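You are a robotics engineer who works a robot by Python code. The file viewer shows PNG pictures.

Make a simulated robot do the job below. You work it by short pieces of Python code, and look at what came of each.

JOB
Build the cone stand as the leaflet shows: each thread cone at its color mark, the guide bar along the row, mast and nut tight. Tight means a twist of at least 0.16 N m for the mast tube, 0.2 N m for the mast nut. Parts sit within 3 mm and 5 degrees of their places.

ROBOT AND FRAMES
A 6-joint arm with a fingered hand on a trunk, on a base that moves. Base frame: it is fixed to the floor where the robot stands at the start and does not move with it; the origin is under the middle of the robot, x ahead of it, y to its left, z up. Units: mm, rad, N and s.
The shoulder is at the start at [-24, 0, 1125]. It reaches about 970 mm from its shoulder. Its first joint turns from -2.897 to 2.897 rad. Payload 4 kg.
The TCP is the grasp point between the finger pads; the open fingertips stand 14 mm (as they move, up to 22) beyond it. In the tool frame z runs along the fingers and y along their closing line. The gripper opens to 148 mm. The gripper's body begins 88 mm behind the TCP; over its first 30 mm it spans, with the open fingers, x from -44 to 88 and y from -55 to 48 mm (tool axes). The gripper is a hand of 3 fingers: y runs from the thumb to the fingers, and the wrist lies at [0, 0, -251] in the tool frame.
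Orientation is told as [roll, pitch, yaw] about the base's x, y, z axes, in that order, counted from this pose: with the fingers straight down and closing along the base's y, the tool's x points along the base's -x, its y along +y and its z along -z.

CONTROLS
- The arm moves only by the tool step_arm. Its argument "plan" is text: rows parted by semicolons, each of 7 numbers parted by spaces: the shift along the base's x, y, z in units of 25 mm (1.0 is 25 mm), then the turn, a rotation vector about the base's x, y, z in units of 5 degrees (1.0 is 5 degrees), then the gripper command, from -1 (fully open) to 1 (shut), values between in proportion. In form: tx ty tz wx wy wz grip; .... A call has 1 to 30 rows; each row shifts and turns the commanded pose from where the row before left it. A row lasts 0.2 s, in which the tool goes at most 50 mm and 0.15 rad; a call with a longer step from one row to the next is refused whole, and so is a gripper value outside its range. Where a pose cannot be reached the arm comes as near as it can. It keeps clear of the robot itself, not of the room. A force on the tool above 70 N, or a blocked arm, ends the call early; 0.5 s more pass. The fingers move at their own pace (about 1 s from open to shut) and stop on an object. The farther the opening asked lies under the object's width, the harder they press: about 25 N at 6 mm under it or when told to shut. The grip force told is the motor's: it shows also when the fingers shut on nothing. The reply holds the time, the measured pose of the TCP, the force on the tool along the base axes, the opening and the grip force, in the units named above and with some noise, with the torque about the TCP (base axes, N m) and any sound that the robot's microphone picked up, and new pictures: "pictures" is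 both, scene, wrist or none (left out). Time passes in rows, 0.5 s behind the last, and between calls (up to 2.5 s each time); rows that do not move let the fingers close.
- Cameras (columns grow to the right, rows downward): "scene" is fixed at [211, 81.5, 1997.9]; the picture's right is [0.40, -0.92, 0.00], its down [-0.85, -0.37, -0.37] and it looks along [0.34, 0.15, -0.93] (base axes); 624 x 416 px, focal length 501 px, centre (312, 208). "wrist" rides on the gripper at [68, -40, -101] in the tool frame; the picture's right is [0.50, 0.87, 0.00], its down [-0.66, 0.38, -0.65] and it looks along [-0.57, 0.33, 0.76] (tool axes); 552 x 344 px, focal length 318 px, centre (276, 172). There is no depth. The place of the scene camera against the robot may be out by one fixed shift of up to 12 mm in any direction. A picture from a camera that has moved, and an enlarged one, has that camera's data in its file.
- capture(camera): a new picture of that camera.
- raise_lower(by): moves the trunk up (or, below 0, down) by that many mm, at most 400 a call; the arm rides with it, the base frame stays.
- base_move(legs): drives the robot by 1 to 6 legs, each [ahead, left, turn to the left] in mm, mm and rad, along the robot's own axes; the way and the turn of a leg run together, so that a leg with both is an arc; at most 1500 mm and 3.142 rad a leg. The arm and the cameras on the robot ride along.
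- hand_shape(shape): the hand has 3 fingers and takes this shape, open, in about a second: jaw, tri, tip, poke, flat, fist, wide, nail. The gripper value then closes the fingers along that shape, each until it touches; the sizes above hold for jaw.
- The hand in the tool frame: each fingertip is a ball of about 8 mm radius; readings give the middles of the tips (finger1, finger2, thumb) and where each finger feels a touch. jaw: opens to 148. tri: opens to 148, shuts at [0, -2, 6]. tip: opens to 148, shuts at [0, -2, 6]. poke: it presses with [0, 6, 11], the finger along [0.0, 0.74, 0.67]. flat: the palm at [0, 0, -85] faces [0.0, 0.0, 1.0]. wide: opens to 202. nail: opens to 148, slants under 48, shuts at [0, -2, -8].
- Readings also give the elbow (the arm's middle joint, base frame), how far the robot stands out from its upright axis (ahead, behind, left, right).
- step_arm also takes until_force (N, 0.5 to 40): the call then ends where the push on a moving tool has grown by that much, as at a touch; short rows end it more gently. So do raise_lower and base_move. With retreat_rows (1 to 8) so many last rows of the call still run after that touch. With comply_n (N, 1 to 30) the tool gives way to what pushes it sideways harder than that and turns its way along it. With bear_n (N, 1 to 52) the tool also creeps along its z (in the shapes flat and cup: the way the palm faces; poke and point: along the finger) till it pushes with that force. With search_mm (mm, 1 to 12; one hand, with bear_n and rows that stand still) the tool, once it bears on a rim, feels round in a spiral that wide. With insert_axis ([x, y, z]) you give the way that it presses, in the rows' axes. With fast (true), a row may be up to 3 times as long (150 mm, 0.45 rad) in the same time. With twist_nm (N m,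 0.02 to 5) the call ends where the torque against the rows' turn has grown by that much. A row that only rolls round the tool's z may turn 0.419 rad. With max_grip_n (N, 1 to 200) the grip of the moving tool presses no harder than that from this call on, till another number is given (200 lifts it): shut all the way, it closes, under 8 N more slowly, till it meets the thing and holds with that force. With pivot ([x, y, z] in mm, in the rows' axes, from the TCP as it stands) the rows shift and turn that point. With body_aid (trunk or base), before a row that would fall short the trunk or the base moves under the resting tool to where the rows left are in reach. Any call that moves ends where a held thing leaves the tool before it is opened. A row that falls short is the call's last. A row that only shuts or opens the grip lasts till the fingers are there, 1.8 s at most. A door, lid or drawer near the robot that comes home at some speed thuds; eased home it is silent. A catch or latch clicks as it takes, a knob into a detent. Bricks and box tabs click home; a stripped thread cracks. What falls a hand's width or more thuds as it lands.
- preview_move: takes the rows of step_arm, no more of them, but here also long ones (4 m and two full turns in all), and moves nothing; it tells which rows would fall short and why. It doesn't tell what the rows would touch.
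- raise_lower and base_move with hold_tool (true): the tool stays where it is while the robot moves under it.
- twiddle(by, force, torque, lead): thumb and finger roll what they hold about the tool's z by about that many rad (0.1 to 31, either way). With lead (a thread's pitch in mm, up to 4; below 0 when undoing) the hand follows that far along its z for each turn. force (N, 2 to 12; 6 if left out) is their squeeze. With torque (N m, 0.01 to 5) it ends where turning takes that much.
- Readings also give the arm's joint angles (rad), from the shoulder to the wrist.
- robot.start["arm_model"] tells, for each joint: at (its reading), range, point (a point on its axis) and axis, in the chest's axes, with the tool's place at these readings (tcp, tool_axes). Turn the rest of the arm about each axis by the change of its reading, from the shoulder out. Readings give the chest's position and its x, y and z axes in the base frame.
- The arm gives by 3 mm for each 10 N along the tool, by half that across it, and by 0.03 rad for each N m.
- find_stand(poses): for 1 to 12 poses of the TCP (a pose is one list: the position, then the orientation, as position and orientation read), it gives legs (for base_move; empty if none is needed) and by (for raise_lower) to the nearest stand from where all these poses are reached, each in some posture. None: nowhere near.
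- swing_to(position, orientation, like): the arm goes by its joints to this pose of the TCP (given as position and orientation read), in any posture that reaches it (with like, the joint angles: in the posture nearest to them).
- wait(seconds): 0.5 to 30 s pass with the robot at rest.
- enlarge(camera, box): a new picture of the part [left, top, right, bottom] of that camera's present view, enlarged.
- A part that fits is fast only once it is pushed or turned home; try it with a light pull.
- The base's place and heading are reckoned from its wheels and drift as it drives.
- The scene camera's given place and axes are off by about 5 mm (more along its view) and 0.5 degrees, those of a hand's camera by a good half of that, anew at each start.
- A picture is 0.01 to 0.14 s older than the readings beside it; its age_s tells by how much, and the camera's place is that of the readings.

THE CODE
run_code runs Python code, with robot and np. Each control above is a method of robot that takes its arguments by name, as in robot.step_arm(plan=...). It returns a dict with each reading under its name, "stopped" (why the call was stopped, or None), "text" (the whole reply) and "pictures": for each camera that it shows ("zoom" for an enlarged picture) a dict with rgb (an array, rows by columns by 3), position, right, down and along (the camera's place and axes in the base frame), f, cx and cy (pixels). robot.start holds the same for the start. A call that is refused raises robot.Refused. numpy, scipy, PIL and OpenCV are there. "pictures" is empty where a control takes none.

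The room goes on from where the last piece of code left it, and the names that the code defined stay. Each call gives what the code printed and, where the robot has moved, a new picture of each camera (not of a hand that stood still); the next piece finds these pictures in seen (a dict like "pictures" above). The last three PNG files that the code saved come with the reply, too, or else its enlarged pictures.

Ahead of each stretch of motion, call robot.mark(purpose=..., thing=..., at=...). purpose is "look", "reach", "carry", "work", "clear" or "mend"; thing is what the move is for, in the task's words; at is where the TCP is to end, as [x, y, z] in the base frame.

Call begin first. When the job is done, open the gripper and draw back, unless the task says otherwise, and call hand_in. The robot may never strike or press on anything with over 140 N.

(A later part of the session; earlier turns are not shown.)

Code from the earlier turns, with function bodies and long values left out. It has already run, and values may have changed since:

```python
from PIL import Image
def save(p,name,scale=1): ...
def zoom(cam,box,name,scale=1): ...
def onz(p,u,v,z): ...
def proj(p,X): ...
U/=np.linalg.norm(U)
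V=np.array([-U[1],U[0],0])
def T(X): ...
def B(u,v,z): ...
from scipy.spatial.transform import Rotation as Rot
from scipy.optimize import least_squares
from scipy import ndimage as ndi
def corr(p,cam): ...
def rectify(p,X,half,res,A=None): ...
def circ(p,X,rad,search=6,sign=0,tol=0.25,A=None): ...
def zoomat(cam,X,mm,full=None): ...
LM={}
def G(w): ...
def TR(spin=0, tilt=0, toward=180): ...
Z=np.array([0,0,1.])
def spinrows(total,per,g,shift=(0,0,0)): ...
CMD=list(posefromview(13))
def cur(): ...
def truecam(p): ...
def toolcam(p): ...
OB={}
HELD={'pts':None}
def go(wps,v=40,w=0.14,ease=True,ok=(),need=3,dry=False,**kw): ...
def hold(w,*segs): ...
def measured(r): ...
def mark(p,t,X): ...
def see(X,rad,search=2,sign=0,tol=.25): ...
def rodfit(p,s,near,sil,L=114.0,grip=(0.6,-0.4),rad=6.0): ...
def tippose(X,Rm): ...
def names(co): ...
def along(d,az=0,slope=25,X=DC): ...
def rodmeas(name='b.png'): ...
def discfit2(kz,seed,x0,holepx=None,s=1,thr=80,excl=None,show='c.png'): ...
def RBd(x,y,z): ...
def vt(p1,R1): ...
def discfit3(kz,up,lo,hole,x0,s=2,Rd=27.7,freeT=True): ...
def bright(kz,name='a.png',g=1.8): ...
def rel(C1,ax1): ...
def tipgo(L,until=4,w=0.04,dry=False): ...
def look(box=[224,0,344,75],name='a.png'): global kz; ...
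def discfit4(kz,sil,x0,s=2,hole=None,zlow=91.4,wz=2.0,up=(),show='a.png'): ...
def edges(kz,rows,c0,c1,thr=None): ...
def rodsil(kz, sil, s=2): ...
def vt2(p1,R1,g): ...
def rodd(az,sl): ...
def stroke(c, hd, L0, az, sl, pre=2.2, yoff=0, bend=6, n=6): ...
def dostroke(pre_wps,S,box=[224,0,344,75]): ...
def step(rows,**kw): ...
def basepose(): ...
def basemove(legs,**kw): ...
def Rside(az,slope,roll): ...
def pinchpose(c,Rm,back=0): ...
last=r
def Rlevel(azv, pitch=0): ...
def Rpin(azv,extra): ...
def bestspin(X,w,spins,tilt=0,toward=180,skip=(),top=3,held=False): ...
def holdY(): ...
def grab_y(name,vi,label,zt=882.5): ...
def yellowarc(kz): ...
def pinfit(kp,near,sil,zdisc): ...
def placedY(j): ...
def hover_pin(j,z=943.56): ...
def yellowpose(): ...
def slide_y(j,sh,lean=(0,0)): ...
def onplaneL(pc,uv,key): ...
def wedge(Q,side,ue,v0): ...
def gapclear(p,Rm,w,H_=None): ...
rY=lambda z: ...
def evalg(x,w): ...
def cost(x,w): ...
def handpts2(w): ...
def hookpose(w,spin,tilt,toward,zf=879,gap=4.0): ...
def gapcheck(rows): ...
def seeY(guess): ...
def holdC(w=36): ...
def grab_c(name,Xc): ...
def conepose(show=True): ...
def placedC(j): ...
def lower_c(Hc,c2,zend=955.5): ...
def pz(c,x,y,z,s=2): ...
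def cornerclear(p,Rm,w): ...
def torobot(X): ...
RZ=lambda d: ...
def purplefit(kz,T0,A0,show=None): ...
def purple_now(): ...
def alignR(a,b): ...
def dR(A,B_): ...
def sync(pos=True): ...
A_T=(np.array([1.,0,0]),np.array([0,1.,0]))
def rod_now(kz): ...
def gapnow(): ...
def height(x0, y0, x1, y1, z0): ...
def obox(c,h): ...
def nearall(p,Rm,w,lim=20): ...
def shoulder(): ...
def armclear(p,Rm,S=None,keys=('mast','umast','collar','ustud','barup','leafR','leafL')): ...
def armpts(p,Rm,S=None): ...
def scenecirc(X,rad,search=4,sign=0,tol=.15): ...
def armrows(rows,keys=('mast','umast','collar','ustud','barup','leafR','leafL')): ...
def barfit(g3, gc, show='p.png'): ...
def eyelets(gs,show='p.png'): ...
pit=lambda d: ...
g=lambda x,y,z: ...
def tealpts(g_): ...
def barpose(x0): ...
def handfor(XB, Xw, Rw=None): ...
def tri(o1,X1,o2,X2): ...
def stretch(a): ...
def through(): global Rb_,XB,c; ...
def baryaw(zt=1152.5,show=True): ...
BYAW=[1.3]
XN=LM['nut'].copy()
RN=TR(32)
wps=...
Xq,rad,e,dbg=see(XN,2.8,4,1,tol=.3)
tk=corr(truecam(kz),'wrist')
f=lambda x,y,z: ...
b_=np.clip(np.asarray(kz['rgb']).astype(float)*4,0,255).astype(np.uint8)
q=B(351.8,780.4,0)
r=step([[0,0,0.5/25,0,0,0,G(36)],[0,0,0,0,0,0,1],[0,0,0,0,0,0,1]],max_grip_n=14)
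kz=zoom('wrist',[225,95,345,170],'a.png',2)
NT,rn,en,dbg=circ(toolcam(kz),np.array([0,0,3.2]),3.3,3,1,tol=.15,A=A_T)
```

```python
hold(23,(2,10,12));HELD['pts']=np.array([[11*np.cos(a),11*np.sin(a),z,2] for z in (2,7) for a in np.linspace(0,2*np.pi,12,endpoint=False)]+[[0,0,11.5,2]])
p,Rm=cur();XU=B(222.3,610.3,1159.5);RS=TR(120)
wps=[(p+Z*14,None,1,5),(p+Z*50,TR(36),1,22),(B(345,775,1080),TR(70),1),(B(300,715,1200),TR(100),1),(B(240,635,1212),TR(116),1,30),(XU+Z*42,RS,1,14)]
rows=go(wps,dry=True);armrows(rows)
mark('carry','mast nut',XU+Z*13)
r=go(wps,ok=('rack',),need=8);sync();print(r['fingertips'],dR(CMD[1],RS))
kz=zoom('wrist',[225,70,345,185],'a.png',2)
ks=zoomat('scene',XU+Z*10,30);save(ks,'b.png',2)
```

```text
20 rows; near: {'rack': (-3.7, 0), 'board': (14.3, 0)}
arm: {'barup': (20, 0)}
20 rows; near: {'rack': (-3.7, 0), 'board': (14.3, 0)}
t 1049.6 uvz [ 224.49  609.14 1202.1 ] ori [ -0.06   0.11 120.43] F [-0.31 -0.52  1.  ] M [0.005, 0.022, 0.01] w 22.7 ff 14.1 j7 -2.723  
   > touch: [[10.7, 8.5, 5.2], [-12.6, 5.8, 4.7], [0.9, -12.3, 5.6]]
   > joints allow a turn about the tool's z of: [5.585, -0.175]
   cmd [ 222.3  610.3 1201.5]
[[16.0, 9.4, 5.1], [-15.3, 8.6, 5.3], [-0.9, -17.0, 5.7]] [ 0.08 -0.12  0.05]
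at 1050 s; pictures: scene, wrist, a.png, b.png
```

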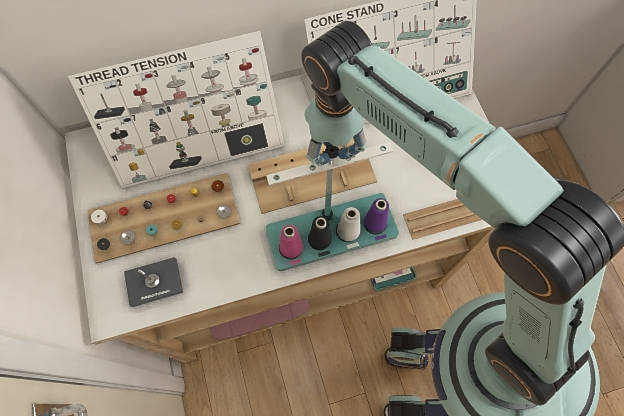

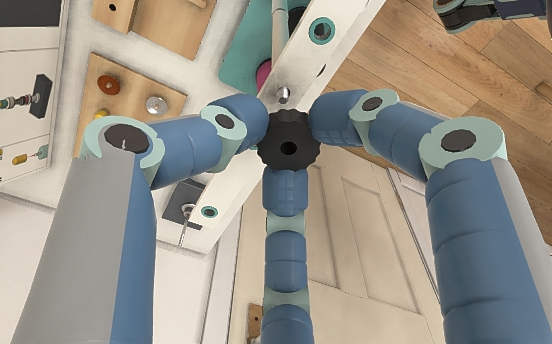

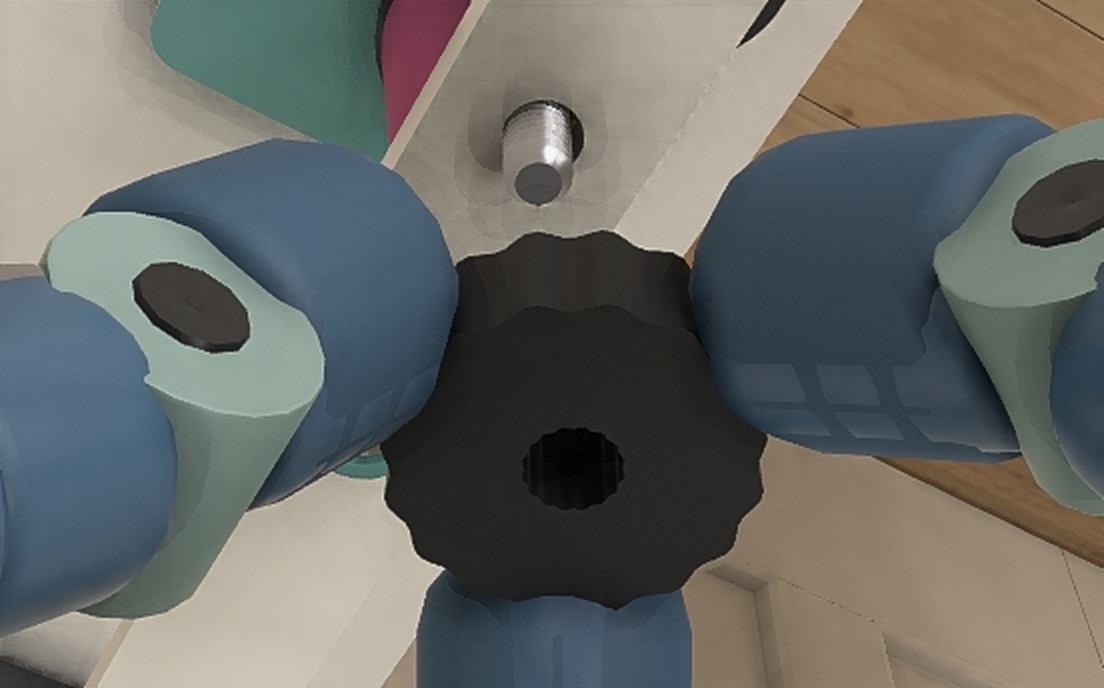

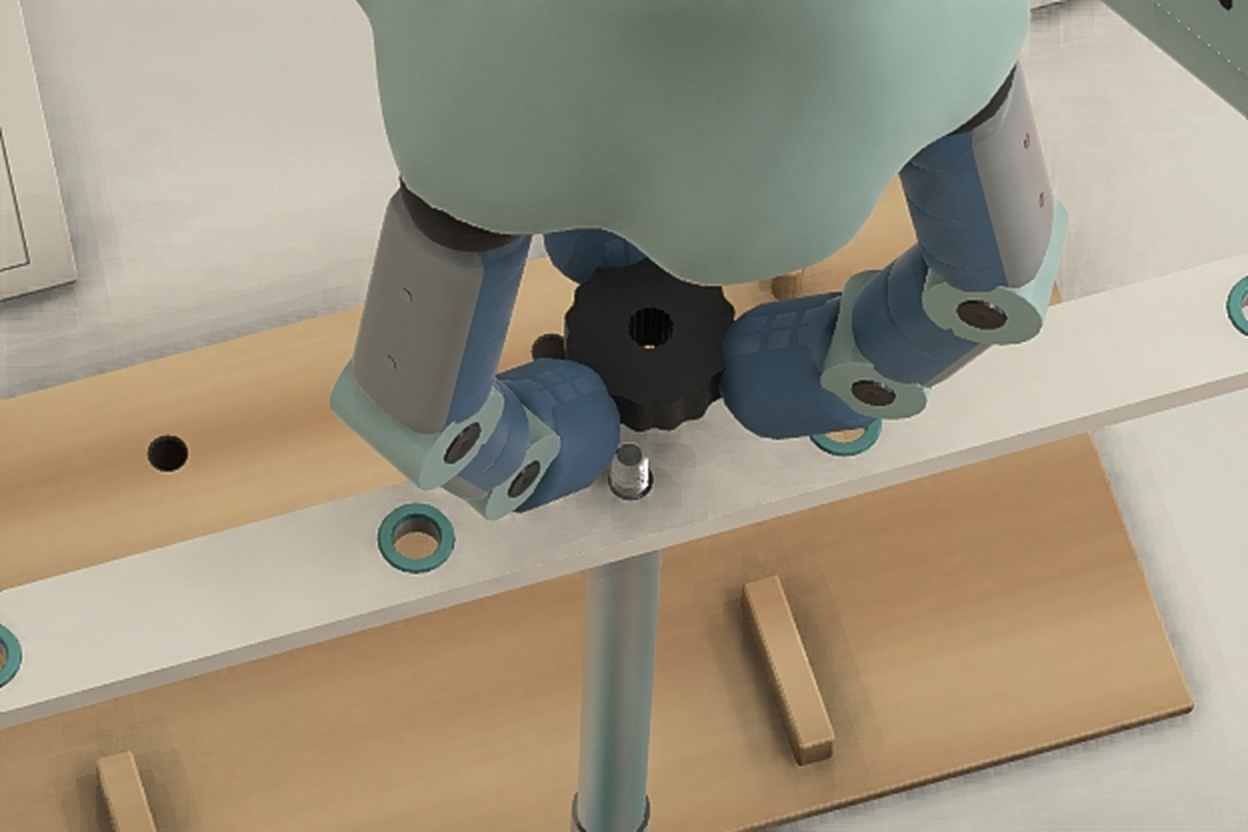

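```python
p,Rm=cur();cw=corr(truecam(kz),'wrist');cs=corr(ks,'scene');ims=[]
def tri2(X,rad,s,sg,tol=.2):
    Xw,r1,e1,d1=circ(cw,X,rad,s,sg,tol);Xs,r2,e2,d2=circ(cs,X,rad,s,sg,tol);ims.extend([d1,d2]);X_,g_=tri(cw['position'],Xw,cs['position'],Xs)
    print(T(Xw),T(Xs),round(r1,2),round(r2,2),'tri',T(X_),round(g_,2));return X_,Xw,Xs
ST,STw,STs=tri2(B(222.3,610.3,1159.5),2.05,3.5,1,.15)
NTp,NTw,NTs=tri2(p+Rm@np.array([0,1,0.5]),3.35,3.5,1,.15)
Image.fromarray(np.hstack(ims)).save('p.png')
top=np.array([(550,306),(606,305),(385,447),(386,494),(415,553),(474,597),(618,609),(687,586),(735,553),(762,492),(767,436)])/2;bot=np.array([(538,232),(604,231),(466,258),(680,254)])/2
tcm=toolcam(kz)
def fn(x):
    Rn=Rot.from_rotvec([x[3],x[4],0]).as_matrix();a=x[5]+np.arange(16)*np.pi/8;out=[]
    for pts,h in ((top,0),(bot,9.0)):
        P_=x[:3]+np.c_[12.85*np.cos(a),12.85*np.sin(a),np.full(16,h)]@Rn.T;uv_=np.array([proj(tcm,q) for q in P_])
        for q in pts: d=uv_-q;out.extend(d[np.linalg.norm(d,axis=1).argmin()])
    d=x[:3]-tcm['position'];hn=Rm.T@(NTw-p)-tcm['position'];hn/=np.linalg.norm(hn);out.extend((d-hn*(d@hn))*30)
    return np.array(out)
best=min((least_squares(fn,[0,1,0.5,0,0,ph],loss='soft_l1') for ph in np.linspace(0,np.pi/8,6)),key=lambda s:s.cost)
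print(best.x[:3],np.degrees(best.x[3:5]),best.cost,np.abs(best.fun).round(1))
print('nut top in tool by triangulation',Rm.T@(NTp-p))
```

```text
[ 222.36  608.47 1159.5 ] [ 222.38  610.19 1159.5 ] 1.97 1.95 tri [ 222.53  609.16 1160.85] 1.05
[ 224.53  607.78 1201.59] [ 224.1   609.25 1201.59] 3.37 3.32 tri [ 224.42  608.42 1202.29] 1.26
[ 0.57  1.03 -0.3 ] [-2.15  2.05] 35.707700354125045 [11.8  0.6  0.9  0.3  2.4  2.8  0.7  3.7  3.2  0.4  1.   2.4  1.8  1.2  3.1  2.2  0.8  1.2  1.1  2.4  0.   0.1  3.   0.   2.5  0.4  1.3  0.6  0.2  0.2  0.7
  0.1  0.4]
nut top in tool by triangulation [-0.07  0.72 -0.19]
at 1050 s; pictures: p.png
```

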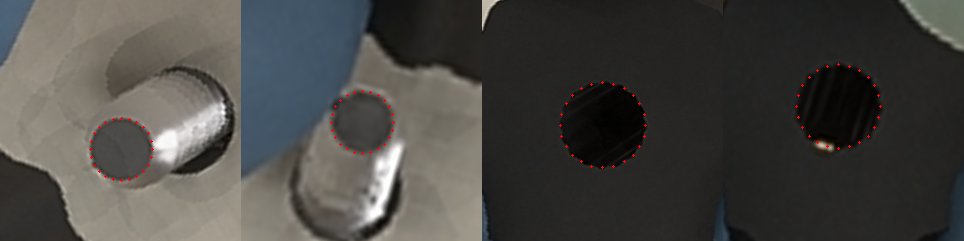

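```python
d=ST-NTp;tgp=p+np.r_[d[:2],0]-Z*26
r=go([(tgp+Z*10,RS,1,6),(tgp,RS,1,4)],until_force=2.5,ok=tuple(OB),ease=False)
p,Rm=cur();NTt=np.array([-0.07,0.72,-0.19])
ks=zoomat('scene',XU+Z*8,14);cs=corr(ks,'scene');save(ks,'b.png',2)
Xs,r2,e2,d2=circ(cs,p+Rm@NTt,3.35,2.5,1,.12);print('nut by scene',T(Xs),r2,'by hand',T(p+Rm@NTt))
# the same scene offset as at the stud (scene point on the triangulated level minus triangulated point)
o=cs['position'];lev=lambda X,z:o+(X-o)*(z-o[2])/(X[2]-o[2])
print('stud by scene',T(lev(STs,ST[2])),'nut before by scene',T(lev(NTs,NTp[2])))
kz=zoom('wrist',[225,70,345,185],'a.png',2)
```

```text
6 rows; near: {'ustud': (2.6, 5), 'barup': (7.1, 5)}
t 1051.2 uvz [ 220.54  611.26 1175.25] ori [ -0.06   0.11 120.43] F [0.26 0.31 0.4 ] M [0.01, -0.035, -0.02] w 22.7 ff 13.2 j7 -2.717  
   > touch: [[10.7, 7.3, 4.8], [-11.2, 6.4, 4.1], [1.6, -12.0, 4.8]]
   > joints allow a turn about the tool's z of: [5.585, -0.175]
   cmd [ 222.6   609.88 1176.1 ]
nut by scene [ 220.49  609.57 1176.29] 3.3234207253175003 by hand [ 222.53  609.16 1176.29]
stud by scene [ 222.14  609.53 1160.85] nut before by scene [ 223.97  608.89 1202.29]
at 1051 s; pictures: scene, wrist, b.png, a.png
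```

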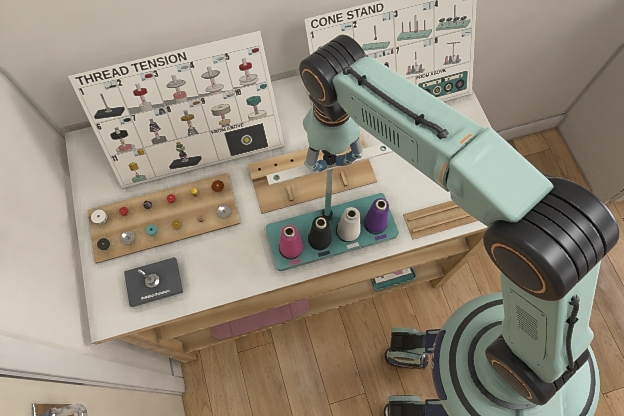

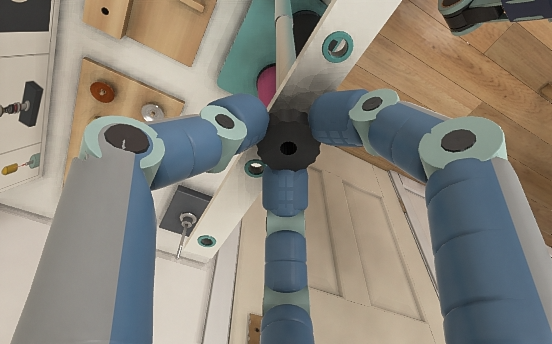

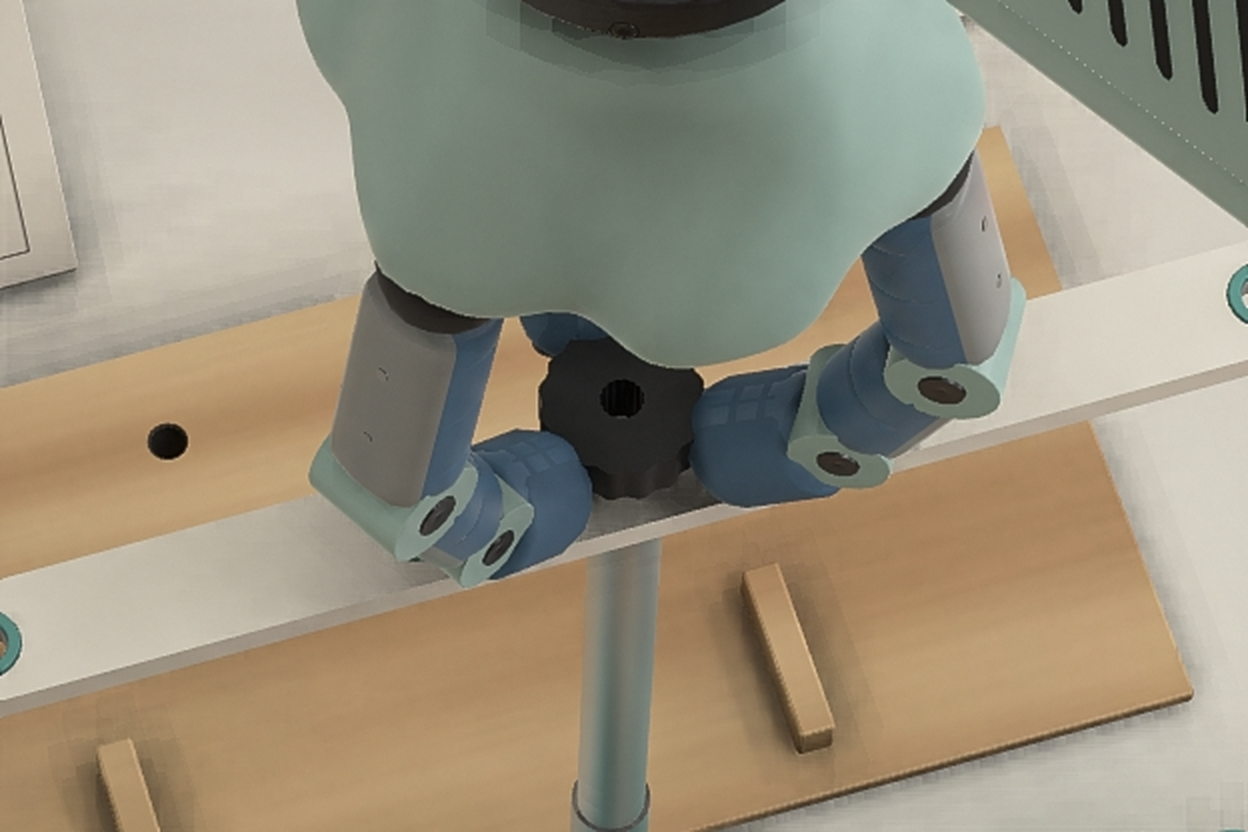

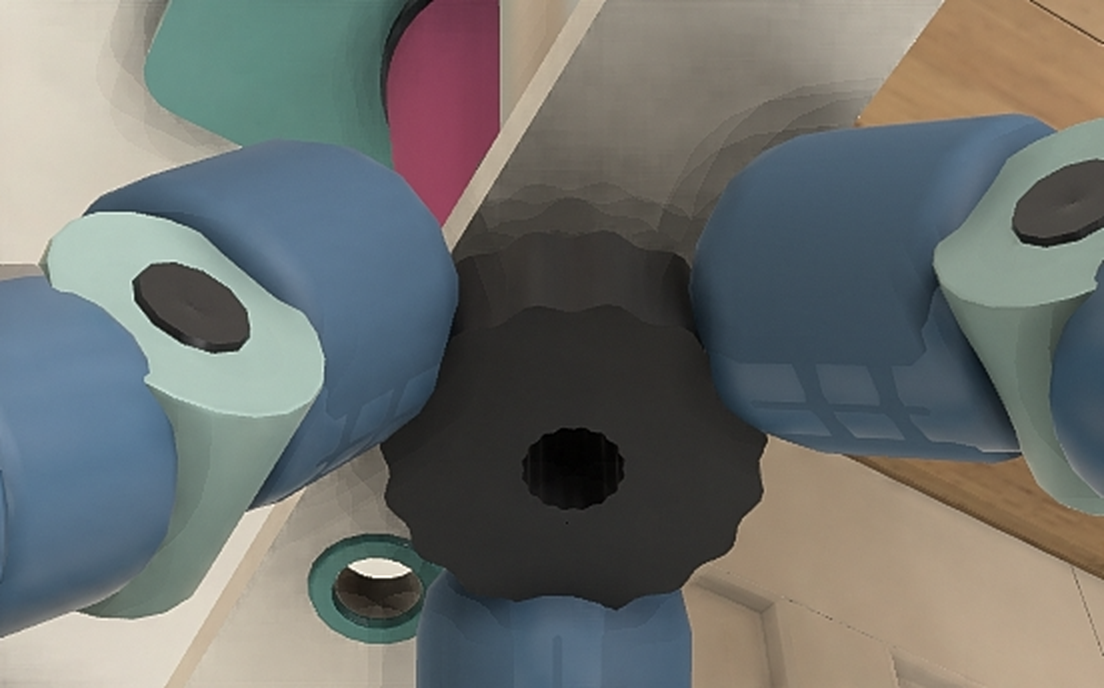

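```python
def nutscene(z=None):
    p,Rm=cur();X=p+Rm@NTt;pm=measured(last)[0];X[2]=(0.5*(p[2]+pm[2])+0.19) if z is None else z
    cs=corr(zoomat('scene',X,14),'scene');Xs,r2,e2,d2=circ(cs,X,3.35,3,1,.12);Image.fromarray(d2).save('p.png');print('nut by scene',T(Xs),round(r2,2),round(e2,3),'off',(T(Xs)[:2]-[222.14,609.53]).round(2));return Xs
r=step([list(B(1.1,-0.15,0)/25)+[0,0,0,1],[0,0,0,0,0,0,1]])
Xs=nutscene()
```

```text
t 1051.7 uvz [ 221.6   611.46 1175.9 ] ori [ -0.06   0.11 120.43] F [-0.1   0.35 -1.  ] M [0.042, 0.004, -0.04] w 22.7 ff 13.6 j7 -2.719  
   > touch: [[11.0, 7.6, 4.1], [-11.2, 5.2, 4.8], [1.2, -11.7, 4.1]]
   > joints allow a turn about the tool's z of: [5.585, -0.175]
   cmd [ 223.7   609.73 1176.1 ]
nut by scene [ 220.76  609.36 1176.19] 3.35 0.043 off [-1.38 -0.17]
at 1052 s; pictures: scene, wrist, p.png
```

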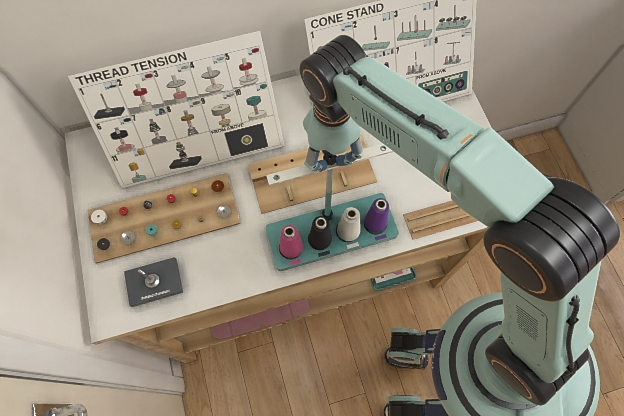

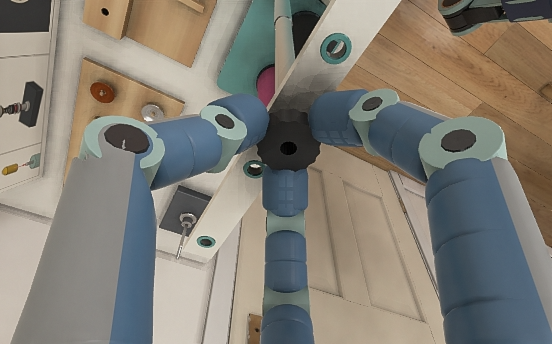

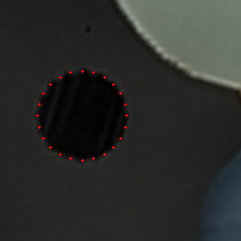

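```python
for i in range(2): Xs=nutscene()
baryaw(1152.5)
p,Rm=cur();Ew={}
for s in (35,-105):
    a=np.radians(BYAW[0]);Xe=B(222.6+s*np.cos(a),609.4+s*np.sin(a),1152.9);Xq,rad,e,dbg=see(Xe+B(2.5,0,0),6.05,4,1,.12);Ew[s]=Xq;print(s,T(Xq),rad,e)
print('bar centre by wrist',T(Ew[35]*0.75+Ew[-105]*0.25),'span',np.linalg.norm(Ew[35]-Ew[-105]),'nut',T(p+Rm@NTt))
```

```text
nut by scene [ 220.76  609.36 1176.19] 3.34 0.044 off [-1.38 -0.17]
nut by scene [ 220.76  609.36 1176.19] 3.34 0.041 off [-1.38 -0.17]
-105 [ 117.47  607.2  1152.5 ] 6.06 0.022 True
-35 [ 193.44  604.95 1152.5 ] 6.02 0.073 True
35 [ 259.52  615.   1152.5 ] 6.44 0.091 False
105 [ 327.79  611.56 1152.5 ] 6.07 0.034 True
yaw 1.41 centre 224.51 608.19 scale 0.9958
35 [ 259.72  607.96 1152.9 ] 6.103334254761835 0.01767450607429066
-105 [ 119.58  606.31 1152.9 ] 6.250344695606238 0.09560778089828813
bar centre by wrist [ 224.69  607.55 1152.9 ] span 140.1483415559908 nut [ 223.63  609.01 1176.29]
at 1052 s; pictures: p.png
```

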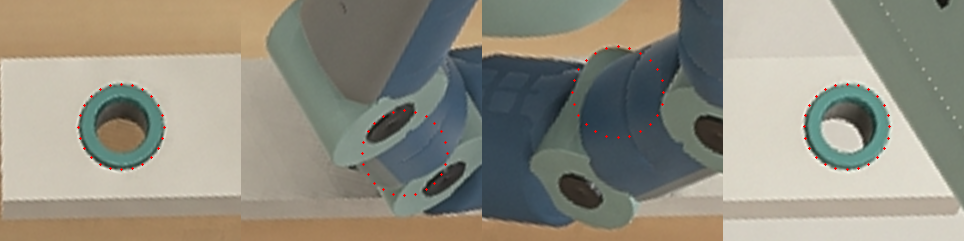

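```python
BYAW=[1.19]
r=step([list(B(1.15,-0.05,0)/25)+[0,0,0,1],[0,0,0,0,0,0,1]])
Xs=nutscene()
off=T(Xs)[:2]-[222.14,609.53]
if np.linalg.norm(off)<0.7:
    r=step([[0,0,-0.8/25,0,0,0,1]]*12,until_force=2.5);Xs=nutscene()
```

```text
t 1052.3 uvz [ 223.79  612.59 1175.46] ori [ -0.06   0.11 120.43] F [-0.09  0.21 -0.3 ] M [-0.006, -0.008, -0.01] w 22.7 ff 13.8 j7 -2.723  
   > touch: [[10.0, 7.7, 4.5], [-11.4, 6.3, 5.2], [1.3, -11.6, 5.4]]
   > joints allow a turn about the tool's z of: [5.585, -0.175]
   cmd [ 224.85  609.68 1176.1 ]
nut by scene [ 222.83  609.55 1175.97] 3.32 0.037 off [0.69 0.02]
t 1054.2 uvz [ 223.29  612.42 1169.7 ] ori [ -0.06   0.   120.43] F [-0.18 -0.37 -0.2 ] M [0.021, 0.009, 0.01] w 22.7 ff 14.0 j7 -2.724 STOP stopped in row 7: the force on the tool changed by as much as was asked; the commanded pose now lies on the row's line, as far along as the tool got
   > touch: [[10.7, 7.5, 5.3], [-11.4, 6.3, 4.9], [0.8, -11.6, 5.5]]
   > joints allow a turn about the tool's z of: [5.585, -0.175]
   cmd [ 224.85  609.68 1169.7 ]
nut by scene [ 222.95  610.48 1169.89] 3.33 0.038 off [0.81 0.95]
at 1054 s; pictures: scene, wrist, p.png
```

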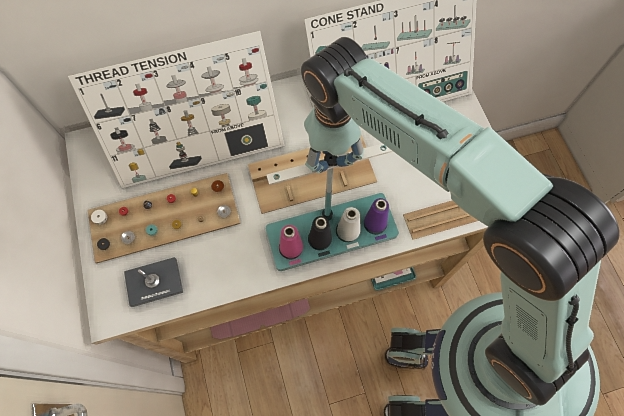

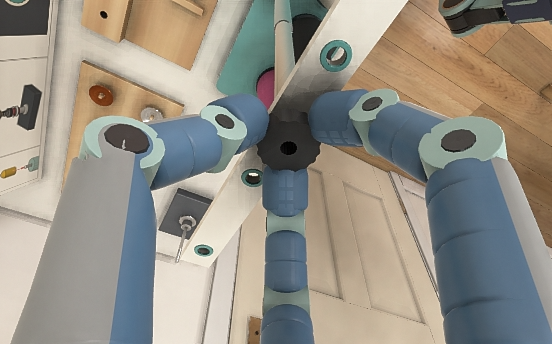

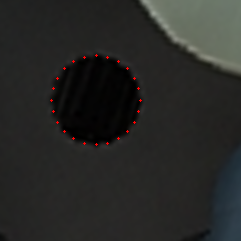

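```python
def barinhand():
    # height of the bar below the hand, from the eyelets in the hand camera
    p,Rm=cur();full=truecam(robot.capture(camera='wrist')['pictures']['wrist']);tc=corr(full,'wrist');a=np.radians(BYAW[0]);E=[]
    for s in (-105,-35,35,105):
        Xe=B(222.6+s*np.cos(a),609.4+s*np.sin(a),1152.9);uv_=proj(tc,Xe)
        if (Xe-tc['position'])@tc['along']<20 or not(25<uv_[0]<527 and 18<uv_[1]<326): continue
        Xq,rad,e,dbg=see(Xe,6.05,5,1,.12);g_=dbg.astype(float);teal=((g_[...,1]-g_[...,0]>16)&(g_[...,1]>=g_[...,2]-2)).mean()
        if abs(rad-6.1)<0.3 and e<0.12 and teal>0.04: E.append((s,Xq))
    if len(E)<2: print('eyelets seen',[s for s,X in E]);return None
    (s0,X0),(s1,X1)=E[0],E[-1];k=(s1-s0)/np.linalg.norm(X1-X0);o=tc['position'];X0=o+(X0-o)*k;X1=o+(X1-o)*k;Cc=X0+(X1-X0)*(-s0)/(s1-s0)
    print('eyelets',[s for s,X in E],'bar centre in tool',(Rm.T@(Cc-p)).round(2));return Rm.T@(Cc-p)
barinhand()
mark('work','mast nut',B(222.3,609.6,1164))
rows=[list(B(-0.6,-0.2,0)/25)+[0,0,0,1]]+spinrows(-5.55,0.3,1)
r=step(rows,bear_n=2,twist_nm=0.08);print(r['text'][-250:])
Xs=nutscene();barinhand()
ks=zoomat('scene',XU,60);save(ks,'b.png',2)
```

```text
eyelets [-35, 35] bar centre in tool [ 0.28  1.84 16.84]
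t 1059.0 uvz [ 222.15  612.03 1169.62] ori [  0.23   0.   162.31] F [ 0.79 -0.14  1.1 ] M [-0.005, -0.022, -0.01] w 22.7 ff 13.5 j7 2.833  
   > touch: [[10.7, 7.9, 4.9], [-11.9, 6.0, 4.5], [1.3, -10.8, 4.8]]
   > joints allow a turn about the tool's z of: [0.175, -5.76]
   cmd [ 224.25  609.48 1169.62]
 left (down, up): [-282.0, 35.0]
robot x, y, heading: [426.3, -207.2, 1.928]
stands out: [398.0, 272.0, 345.0, 428.0]
chest position: [446.9, -253.0, 1136.9]
chest axes: [[-0.3465, 0.9298, -0.1242], [-0.9371, -0.3492, 0.0], [-0.0433, 0.1164, 0.9923]]
nut by scene [ 227.75  609.73 1169.81] 3.19 0.057 off [5.61 0.2 ]
eyelets seen []
at 1059 s; pictures: scene, wrist, p.png, b.png
```

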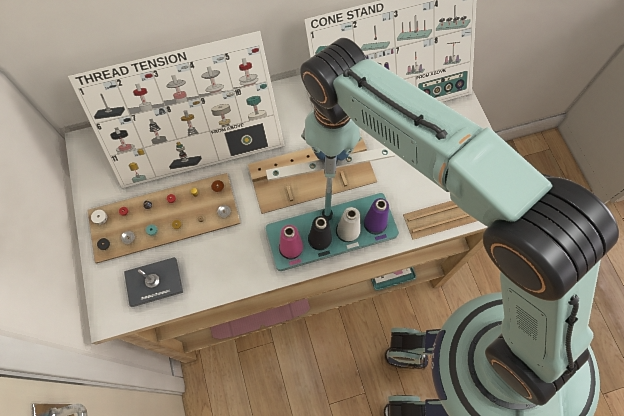

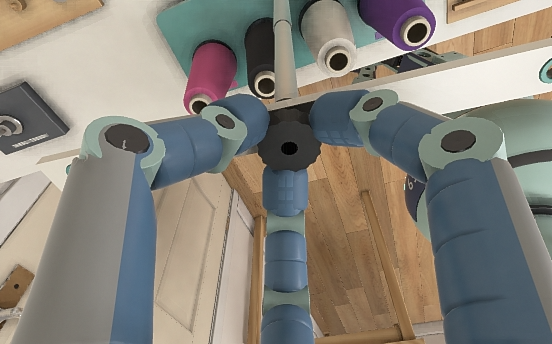

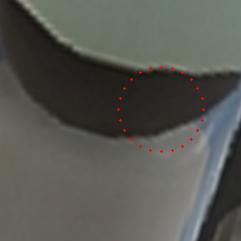

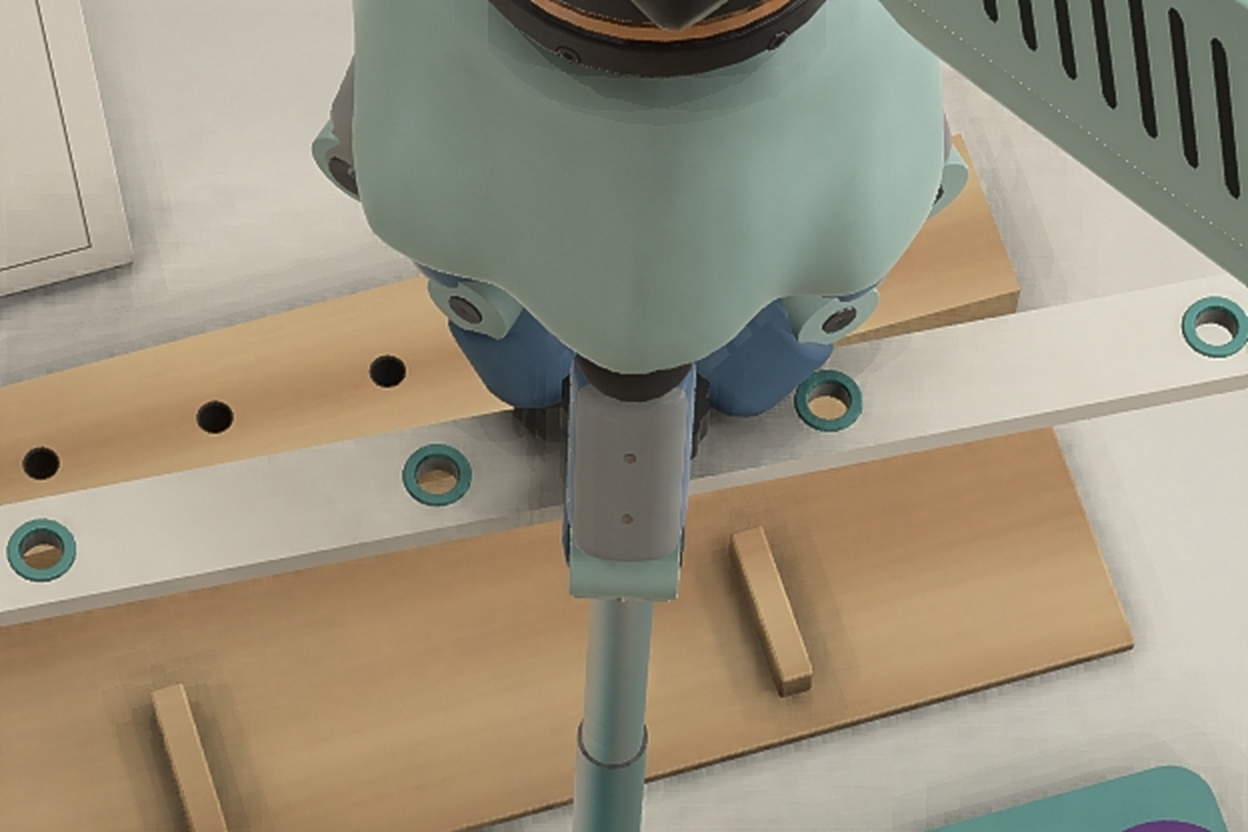

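```python
def baryaw(zt=1152.9,use=(-105,-35,35,105)):
    Es=[];ims=[];a=np.radians(BYAW[0]);fs=corr(robot.capture(camera='scene')['pictures']['scene'],'scene')
    for s in use:
        Xw=B(222.6+s*np.cos(a),609.3+s*np.sin(a),zt);zp=corr(zoomat('scene',Xw,22),'scene');im,n=rectify(zp,Xw,22,0.2);g_=im.astype(float)
        m=(g_[...,1]-g_[...,0]>22)&(g_[...,1]>=g_[...,2]-4)&(g_[...,1]<150);lab,k=ndi.label(ndi.binary_fill_holes(ndi.binary_closing(m,iterations=2)))
        cand=[i+1 for i in range(k) if 1800<(lab==i+1).sum()<3800]
        if not cand: continue
        cy,cx=ndi.center_of_mass(lab==cand[0]);Xg=Xw+U*(cx-n)*0.2-V*(cy-n)*0.2
        Xs,rad,e,dbg=circ(zp,Xg,6.05,1.5,1,.08);ims.append(dbg)
        if abs(rad-6.05)<0.15 and e<0.07: Es.append(np.r_[s,T(Xs)[:2]])
    Es=np.array(Es)
    if ims: Image.fromarray(np.hstack(ims)).save('p.png')
    if len(Es)>=2:
        pu=np.polyfit(Es[:,0],Es[:,1],1);pv_=np.polyfit(Es[:,0],Es[:,2],1);BYAW[0]=np.degrees(np.arctan2(pv_[0],pu[0]));print('bar yaw',round(BYAW[0],2),'centre',pu[1].round(2),pv_[1].round(2),'scale',np.hypot(pu[0],pv_[0]).round(4),Es[:,0])
    else: print('too few eyelets',Es)
BYAW=[-3.];baryaw()
r=step([[0,0,0,0,0,0,G(33)]]+spinrows(5.55,0.4,G(33)));baryaw()
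def nutinhand():
    kz=robot.enlarge(camera='wrist',box=[225,95,345,170])['pictures']['zoom'];tc=toolcam(kz);save(kz,'a.png',1)
    N_,rn,en,dbg=circ(tc,np.array([0,0,1.0]),3.35,3.5,1,tol=.15,A=A_T);print('nut hole in tool',N_.round(2),round(rn,3),round(en,3));return N_
nutinhand();barinhand();Xs=nutscene(1170)
```

```text
bar yaw -3.74 centre 223.2 609.56 scale 0.9998 [-105.  -35.   35.  105.]
t 1063.0 uvz [ 222.49  611.66 1168.46] ori [  0.11  -0.11 120.48] F [ 0.26 -0.47 -0.6 ] M [0.032, 0.038, -0.01] w 34.0 ff 0.1 j7 -2.723  
   > joints allow a turn about the tool's z of: [5.585, -0.175]
   cmd [ 224.25  609.48 1169.62]
bar yaw -3.78 centre 223.22 609.46 scale 0.9998 [-105.  105.]
nut hole in tool [0.32 1.49 1.  ] 3.423 0.048
eyelets [-105, -35, 35] bar centre in tool [ 1.23  1.28 15.26]
nut by scene [ 223.05  609.19 1170.  ] 3.34 0.039 off [ 0.91 -0.34]
at 1063 s; pictures: scene, wrist, a.png, p.png
```

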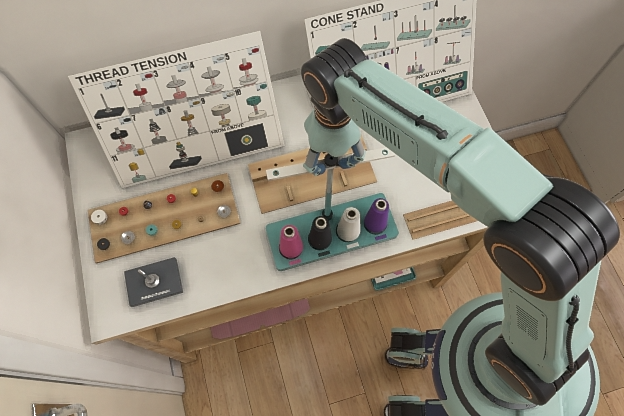

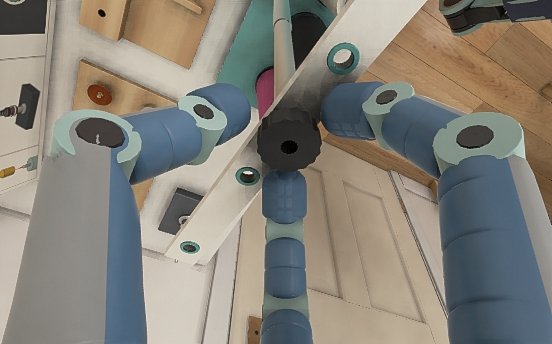

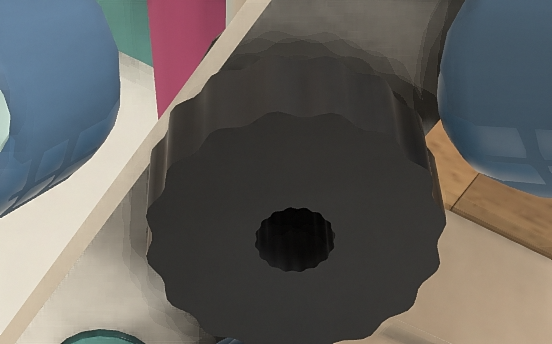

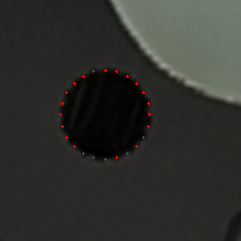

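```python
p,Rm=cur();dl=Rm@np.array([1.2,0.5,0]);print(T(dl))
r=step([list((dl+Z*0.8)/25)+[0,0,0,G(33)],[0,0,0,0,0,0,1]])
nutinhand();baryaw()
r=step(spinrows(-5.55,0.3,1),bear_n=1.5,twist_nm=0.08);baryaw()
```

```text
[ 1.2 -0.5  0. ]
t 1064.2 uvz [ 223.56  611.88 1169.03] ori [  0.    -0.06 120.2 ] F [ 0.7   0.06 -0.6 ] M [0.009, -0.021, -0.03] w 23.1 ff 14.5 j7 -2.719  
   > touch: [[11.0, 5.1, 5.4], [-11.9, 7.7, 6.7], [-0.8, -13.6, 4.5]]
   > joints allow a turn about the tool's z of: [5.585, -0.175]
   cmd [ 225.45  608.98 1170.42]
nut hole in tool [-0.6   0.29  1.  ] 3.407 0.057
bar yaw -3.61 centre 223.06 610.22 scale 1.0001 [-105.  105.]
t 1068.5 uvz [ 223.98  611.88 1167.  ] ori [ -0.17  -0.4  161.97] F [ 0.45 -0.24  0.  ] M [-0.031, 0.026, 0.0] w 23.4 ff 13.8 j7 2.827  
   > touch: [[11.4, 6.0, 4.5], [-11.1, 6.2, 4.9], [-1.0, -12.9, 5.0]]
   > joints allow a turn about the tool's z of: [0.175, -5.76]
   cmd [ 225.44  608.97 1167.  ]
bar yaw -5.13 centre 223.16 610.25 scale 0.9999 [-105.  -35.   35.  105.]
at 1068 s; pictures: scene, wrist, a.png, p.png
```

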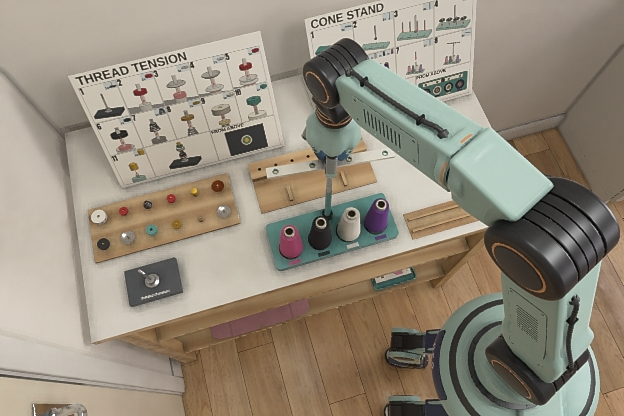

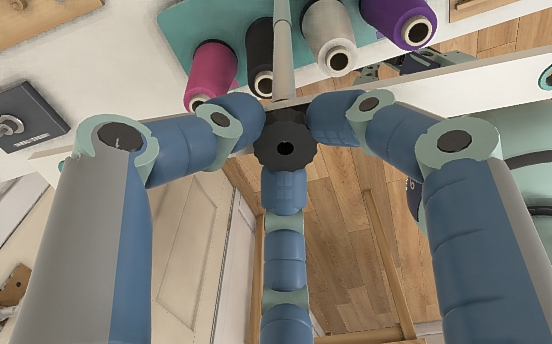

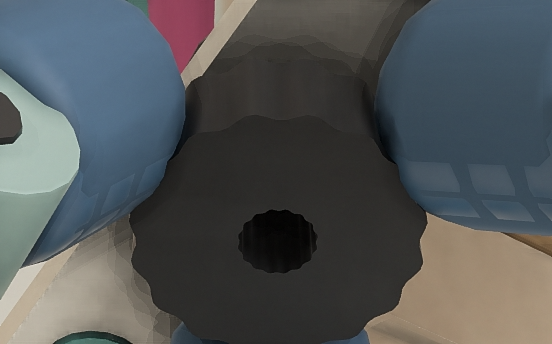

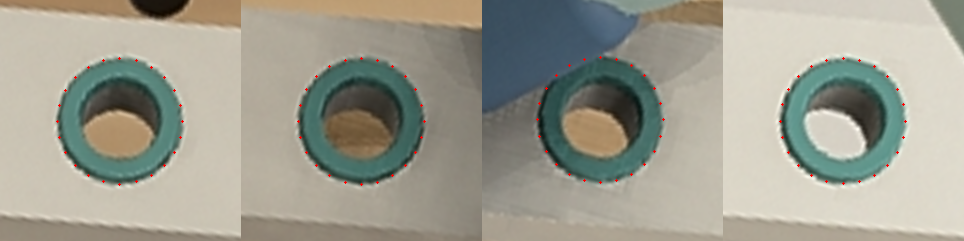

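```python
def windback(up=2.0,ang=5.55):
    r=step([[0,0,0,0,0,0,G(33)],[0,0,up/25,0,0,0,G(33)]]+spinrows(ang,0.4,G(33)))
    N_=nutinhand();Bc=barinhand();baryaw();return N_,Bc
N_,Bc=windback(2.2);Xs=nutscene(1168.5)
for j in range(4):
    try:
        Xq,rad,e,dbg=scenecirc(np.r_[LM[f'h{j}'][:2],988.7],8.2);print('cone',j,T(Xq-LM[f'h{j}'])[:2],round(rad,2),round(e,3))
    except Exception as ex: print(ex)
```

```text
t 1072.8 uvz [ 223.2   612.09 1168.66] ori [  0.23   0.06 120.31] F [-0.44  0.1  -0.7 ] M [0.05, -0.003, 0.02] w 34.3 ff 0.1 j7 -2.719  
   > joints allow a turn about the tool's z of: [5.585, -0.175]
   cmd [ 225.44  608.97 1169.2 ]
nut hole in tool [0.64 0.54 1.  ] 3.387 0.05
eyelets [-35, 35] bar centre in tool [ 0.97  0.62 14.95]
bar yaw -5.22 centre 223.25 610.21 scale 0.9998 [-105.  105.]
nut by scene [ 223.2   610.31 1168.5 ] 3.36 0.037 off [1.06 0.78]
cone 0 [ 1.08 -1.35] 8.21 0.021
cone 1 [ 1.48 -1.33] 8.2 0.022
cone 2 [ 1.09 -1.01] 8.2 0.027
cone 3 [-0.79  1.45] 8.2 0.025
at 1073 s; pictures: scene, wrist, a.png, p.png
```

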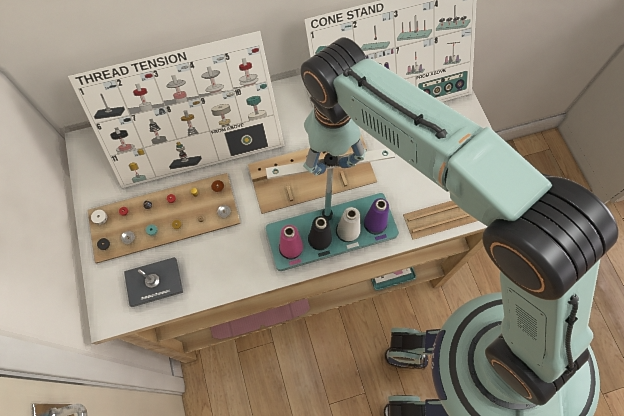

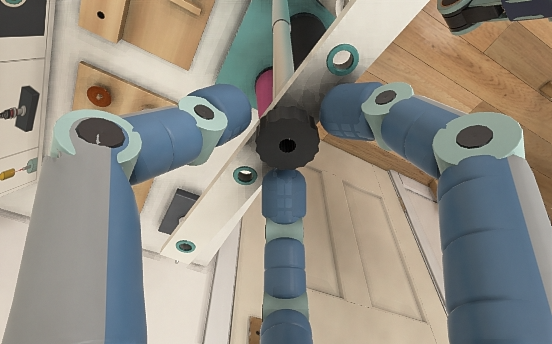

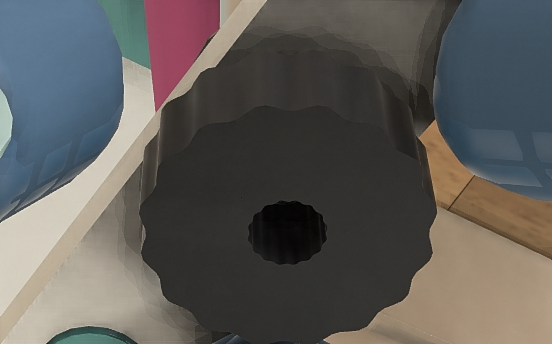

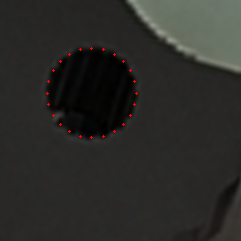

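```python
r=step([[0,0,1.3/25,0,0,0,G(33)],[0,0,0,0,0,0,1]])
r=step(spinrows(-5.55,0.3,1,shift=(0,0,-0.88)),twist_nm=0.05);print(r['stopped']);baryaw()
if not r['stopped']: N_,Bc=windback(0.9)
```

```text
t 1074.1 uvz [ 222.83  612.18 1169.7 ] ori [  0.17   0.11 119.91] F [-0.1   0.35  0.7 ] M [-0.001, 0.014, 0.0] w 23.5 ff 13.9 j7 -2.714  
   > touch: [[11.1, 6.8, 4.2], [-10.8, 6.2, 5.3], [-0.5, -12.7, 5.8]]
   > joints allow a turn about the tool's z of: [5.585, -0.175]
   cmd [ 225.44  608.97 1170.5 ]
t 1079.0 uvz [ 224.5   612.25 1169.44] ori [  0.    -0.23 162.14] F [-0.17 -0.51 -1.2 ] M [0.005, 0.022, 0.04] w 23.9 ff 14.0 j7 2.826  
   > touch: [[11.3, 6.9, 4.5], [-11.0, 4.8, 5.6], [-0.1, -13.5, 4.8]]
   > joints allow a turn about the tool's z of: [0.175, -5.76]
   cmd [ 225.44  608.97 1169.62]
None
bar yaw -22.84 centre 223.13 611.25 scale 0.9998 [-35.  35.]
t 1083.9 uvz [ 224.22  610.27 1170.22] ori [  0.11   0.   120.02] F [-0.78 -0.78  0.2 ] M [0.009, -0.021, 0.01] w 33.4 ff 0.1 j7 -2.716  
   > joints allow a turn about the tool's z of: [5.585, -0.175]
   cmd [ 225.44  608.97 1170.52]
nut hole in tool [ 2.22 -2.44  1.  ] 3.291 0.047
eyelets [-35, 35] bar centre in tool [ 0.5  -1.13 17.38]
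bar yaw -23.02 centre 223.36 611.11 scale 1.0002 [-105.  105.]
at 1084 s; pictures: scene, wrist, a.png, p.png
```

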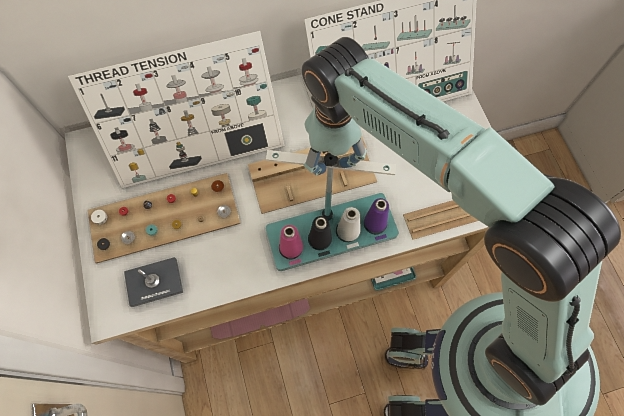

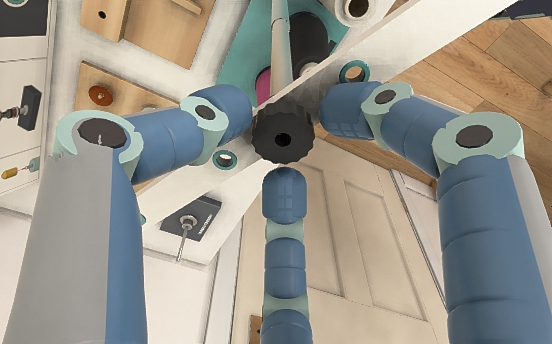

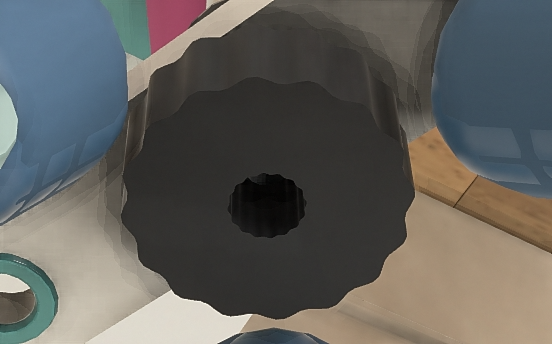

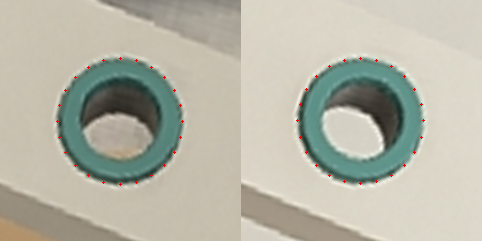

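```python
p,Rm=cur();dl=Rm@np.array([0.8,-1.3,0]);zb=p[2]
OB.pop('barup')
mark('mend','guide bar',p+dl-Z*14)
r=go([(p+dl+Z*1,TR(85),G(75)),(p+dl,TR(43),G(100))],ok=tuple(OB),w=0.15)
r=go([(p+dl-Z*14.5,TR(43),G(100),4)],until_force=3,ok=tuple(OB),ease=False)
baryaw()
if not r['stopped']:
    r=step(spinrows(np.radians(26),0.035,G(100)),until_force=5);baryaw()
ks=zoomat('scene',XU,75);save(ks,'b.png',2)
```

```text
11 rows; near: {'ustud': (-1.8, 0), 'collar': (12.0, 10)}
t 1086.6 uvz [ 224.58  612.27 1170.92] ori [-0.11  0.34 43.48] F [ 0.87 -0.21  0.6 ] M [0.033, 0.024, 0.01] w 97.3 ff 0.1 j7 -1.384  
   > joints allow a turn about the tool's z of: [4.363, -1.571]
   cmd [ 226.25  610.26 1170.52]
4 rows; near: {'collar': (-8.0, 3), 'ustud': (-1.3, 0), 'umast': (1.5, 3)}
t 1087.7 uvz [ 225.12  612.73 1157.89] ori [-0.11  0.34 43.48] F [-0.02  1.06  1.  ] M [0.022, -0.005, 0.0] w 97.3 ff 0.1 j7 -1.384  
   > joints allow a turn about the tool's z of: [4.363, -1.571]
   cmd [ 226.25  610.26 1156.02]
bar yaw -23.02 centre 223.36 611.12 scale 1.0001 [-105.  -35.   35.  105.]
t 1090.7 uvz [ 223.61  611.96 1155.86] ori [ 0.06  0.17 69.78] F [-0.01  0.14 -0.1 ] M [0.006, 0.008, 0.0] w 97.3 ff 0.1 j7 -1.838  
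   > joints allow a turn about the tool's z of: [4.712, -1.047]
   cmd [ 226.25  610.26 1156.02]
too few eyelets [[-35.   188.39 612.89]]
at 1091 s; pictures: scene, wrist, p.png, b.png
```

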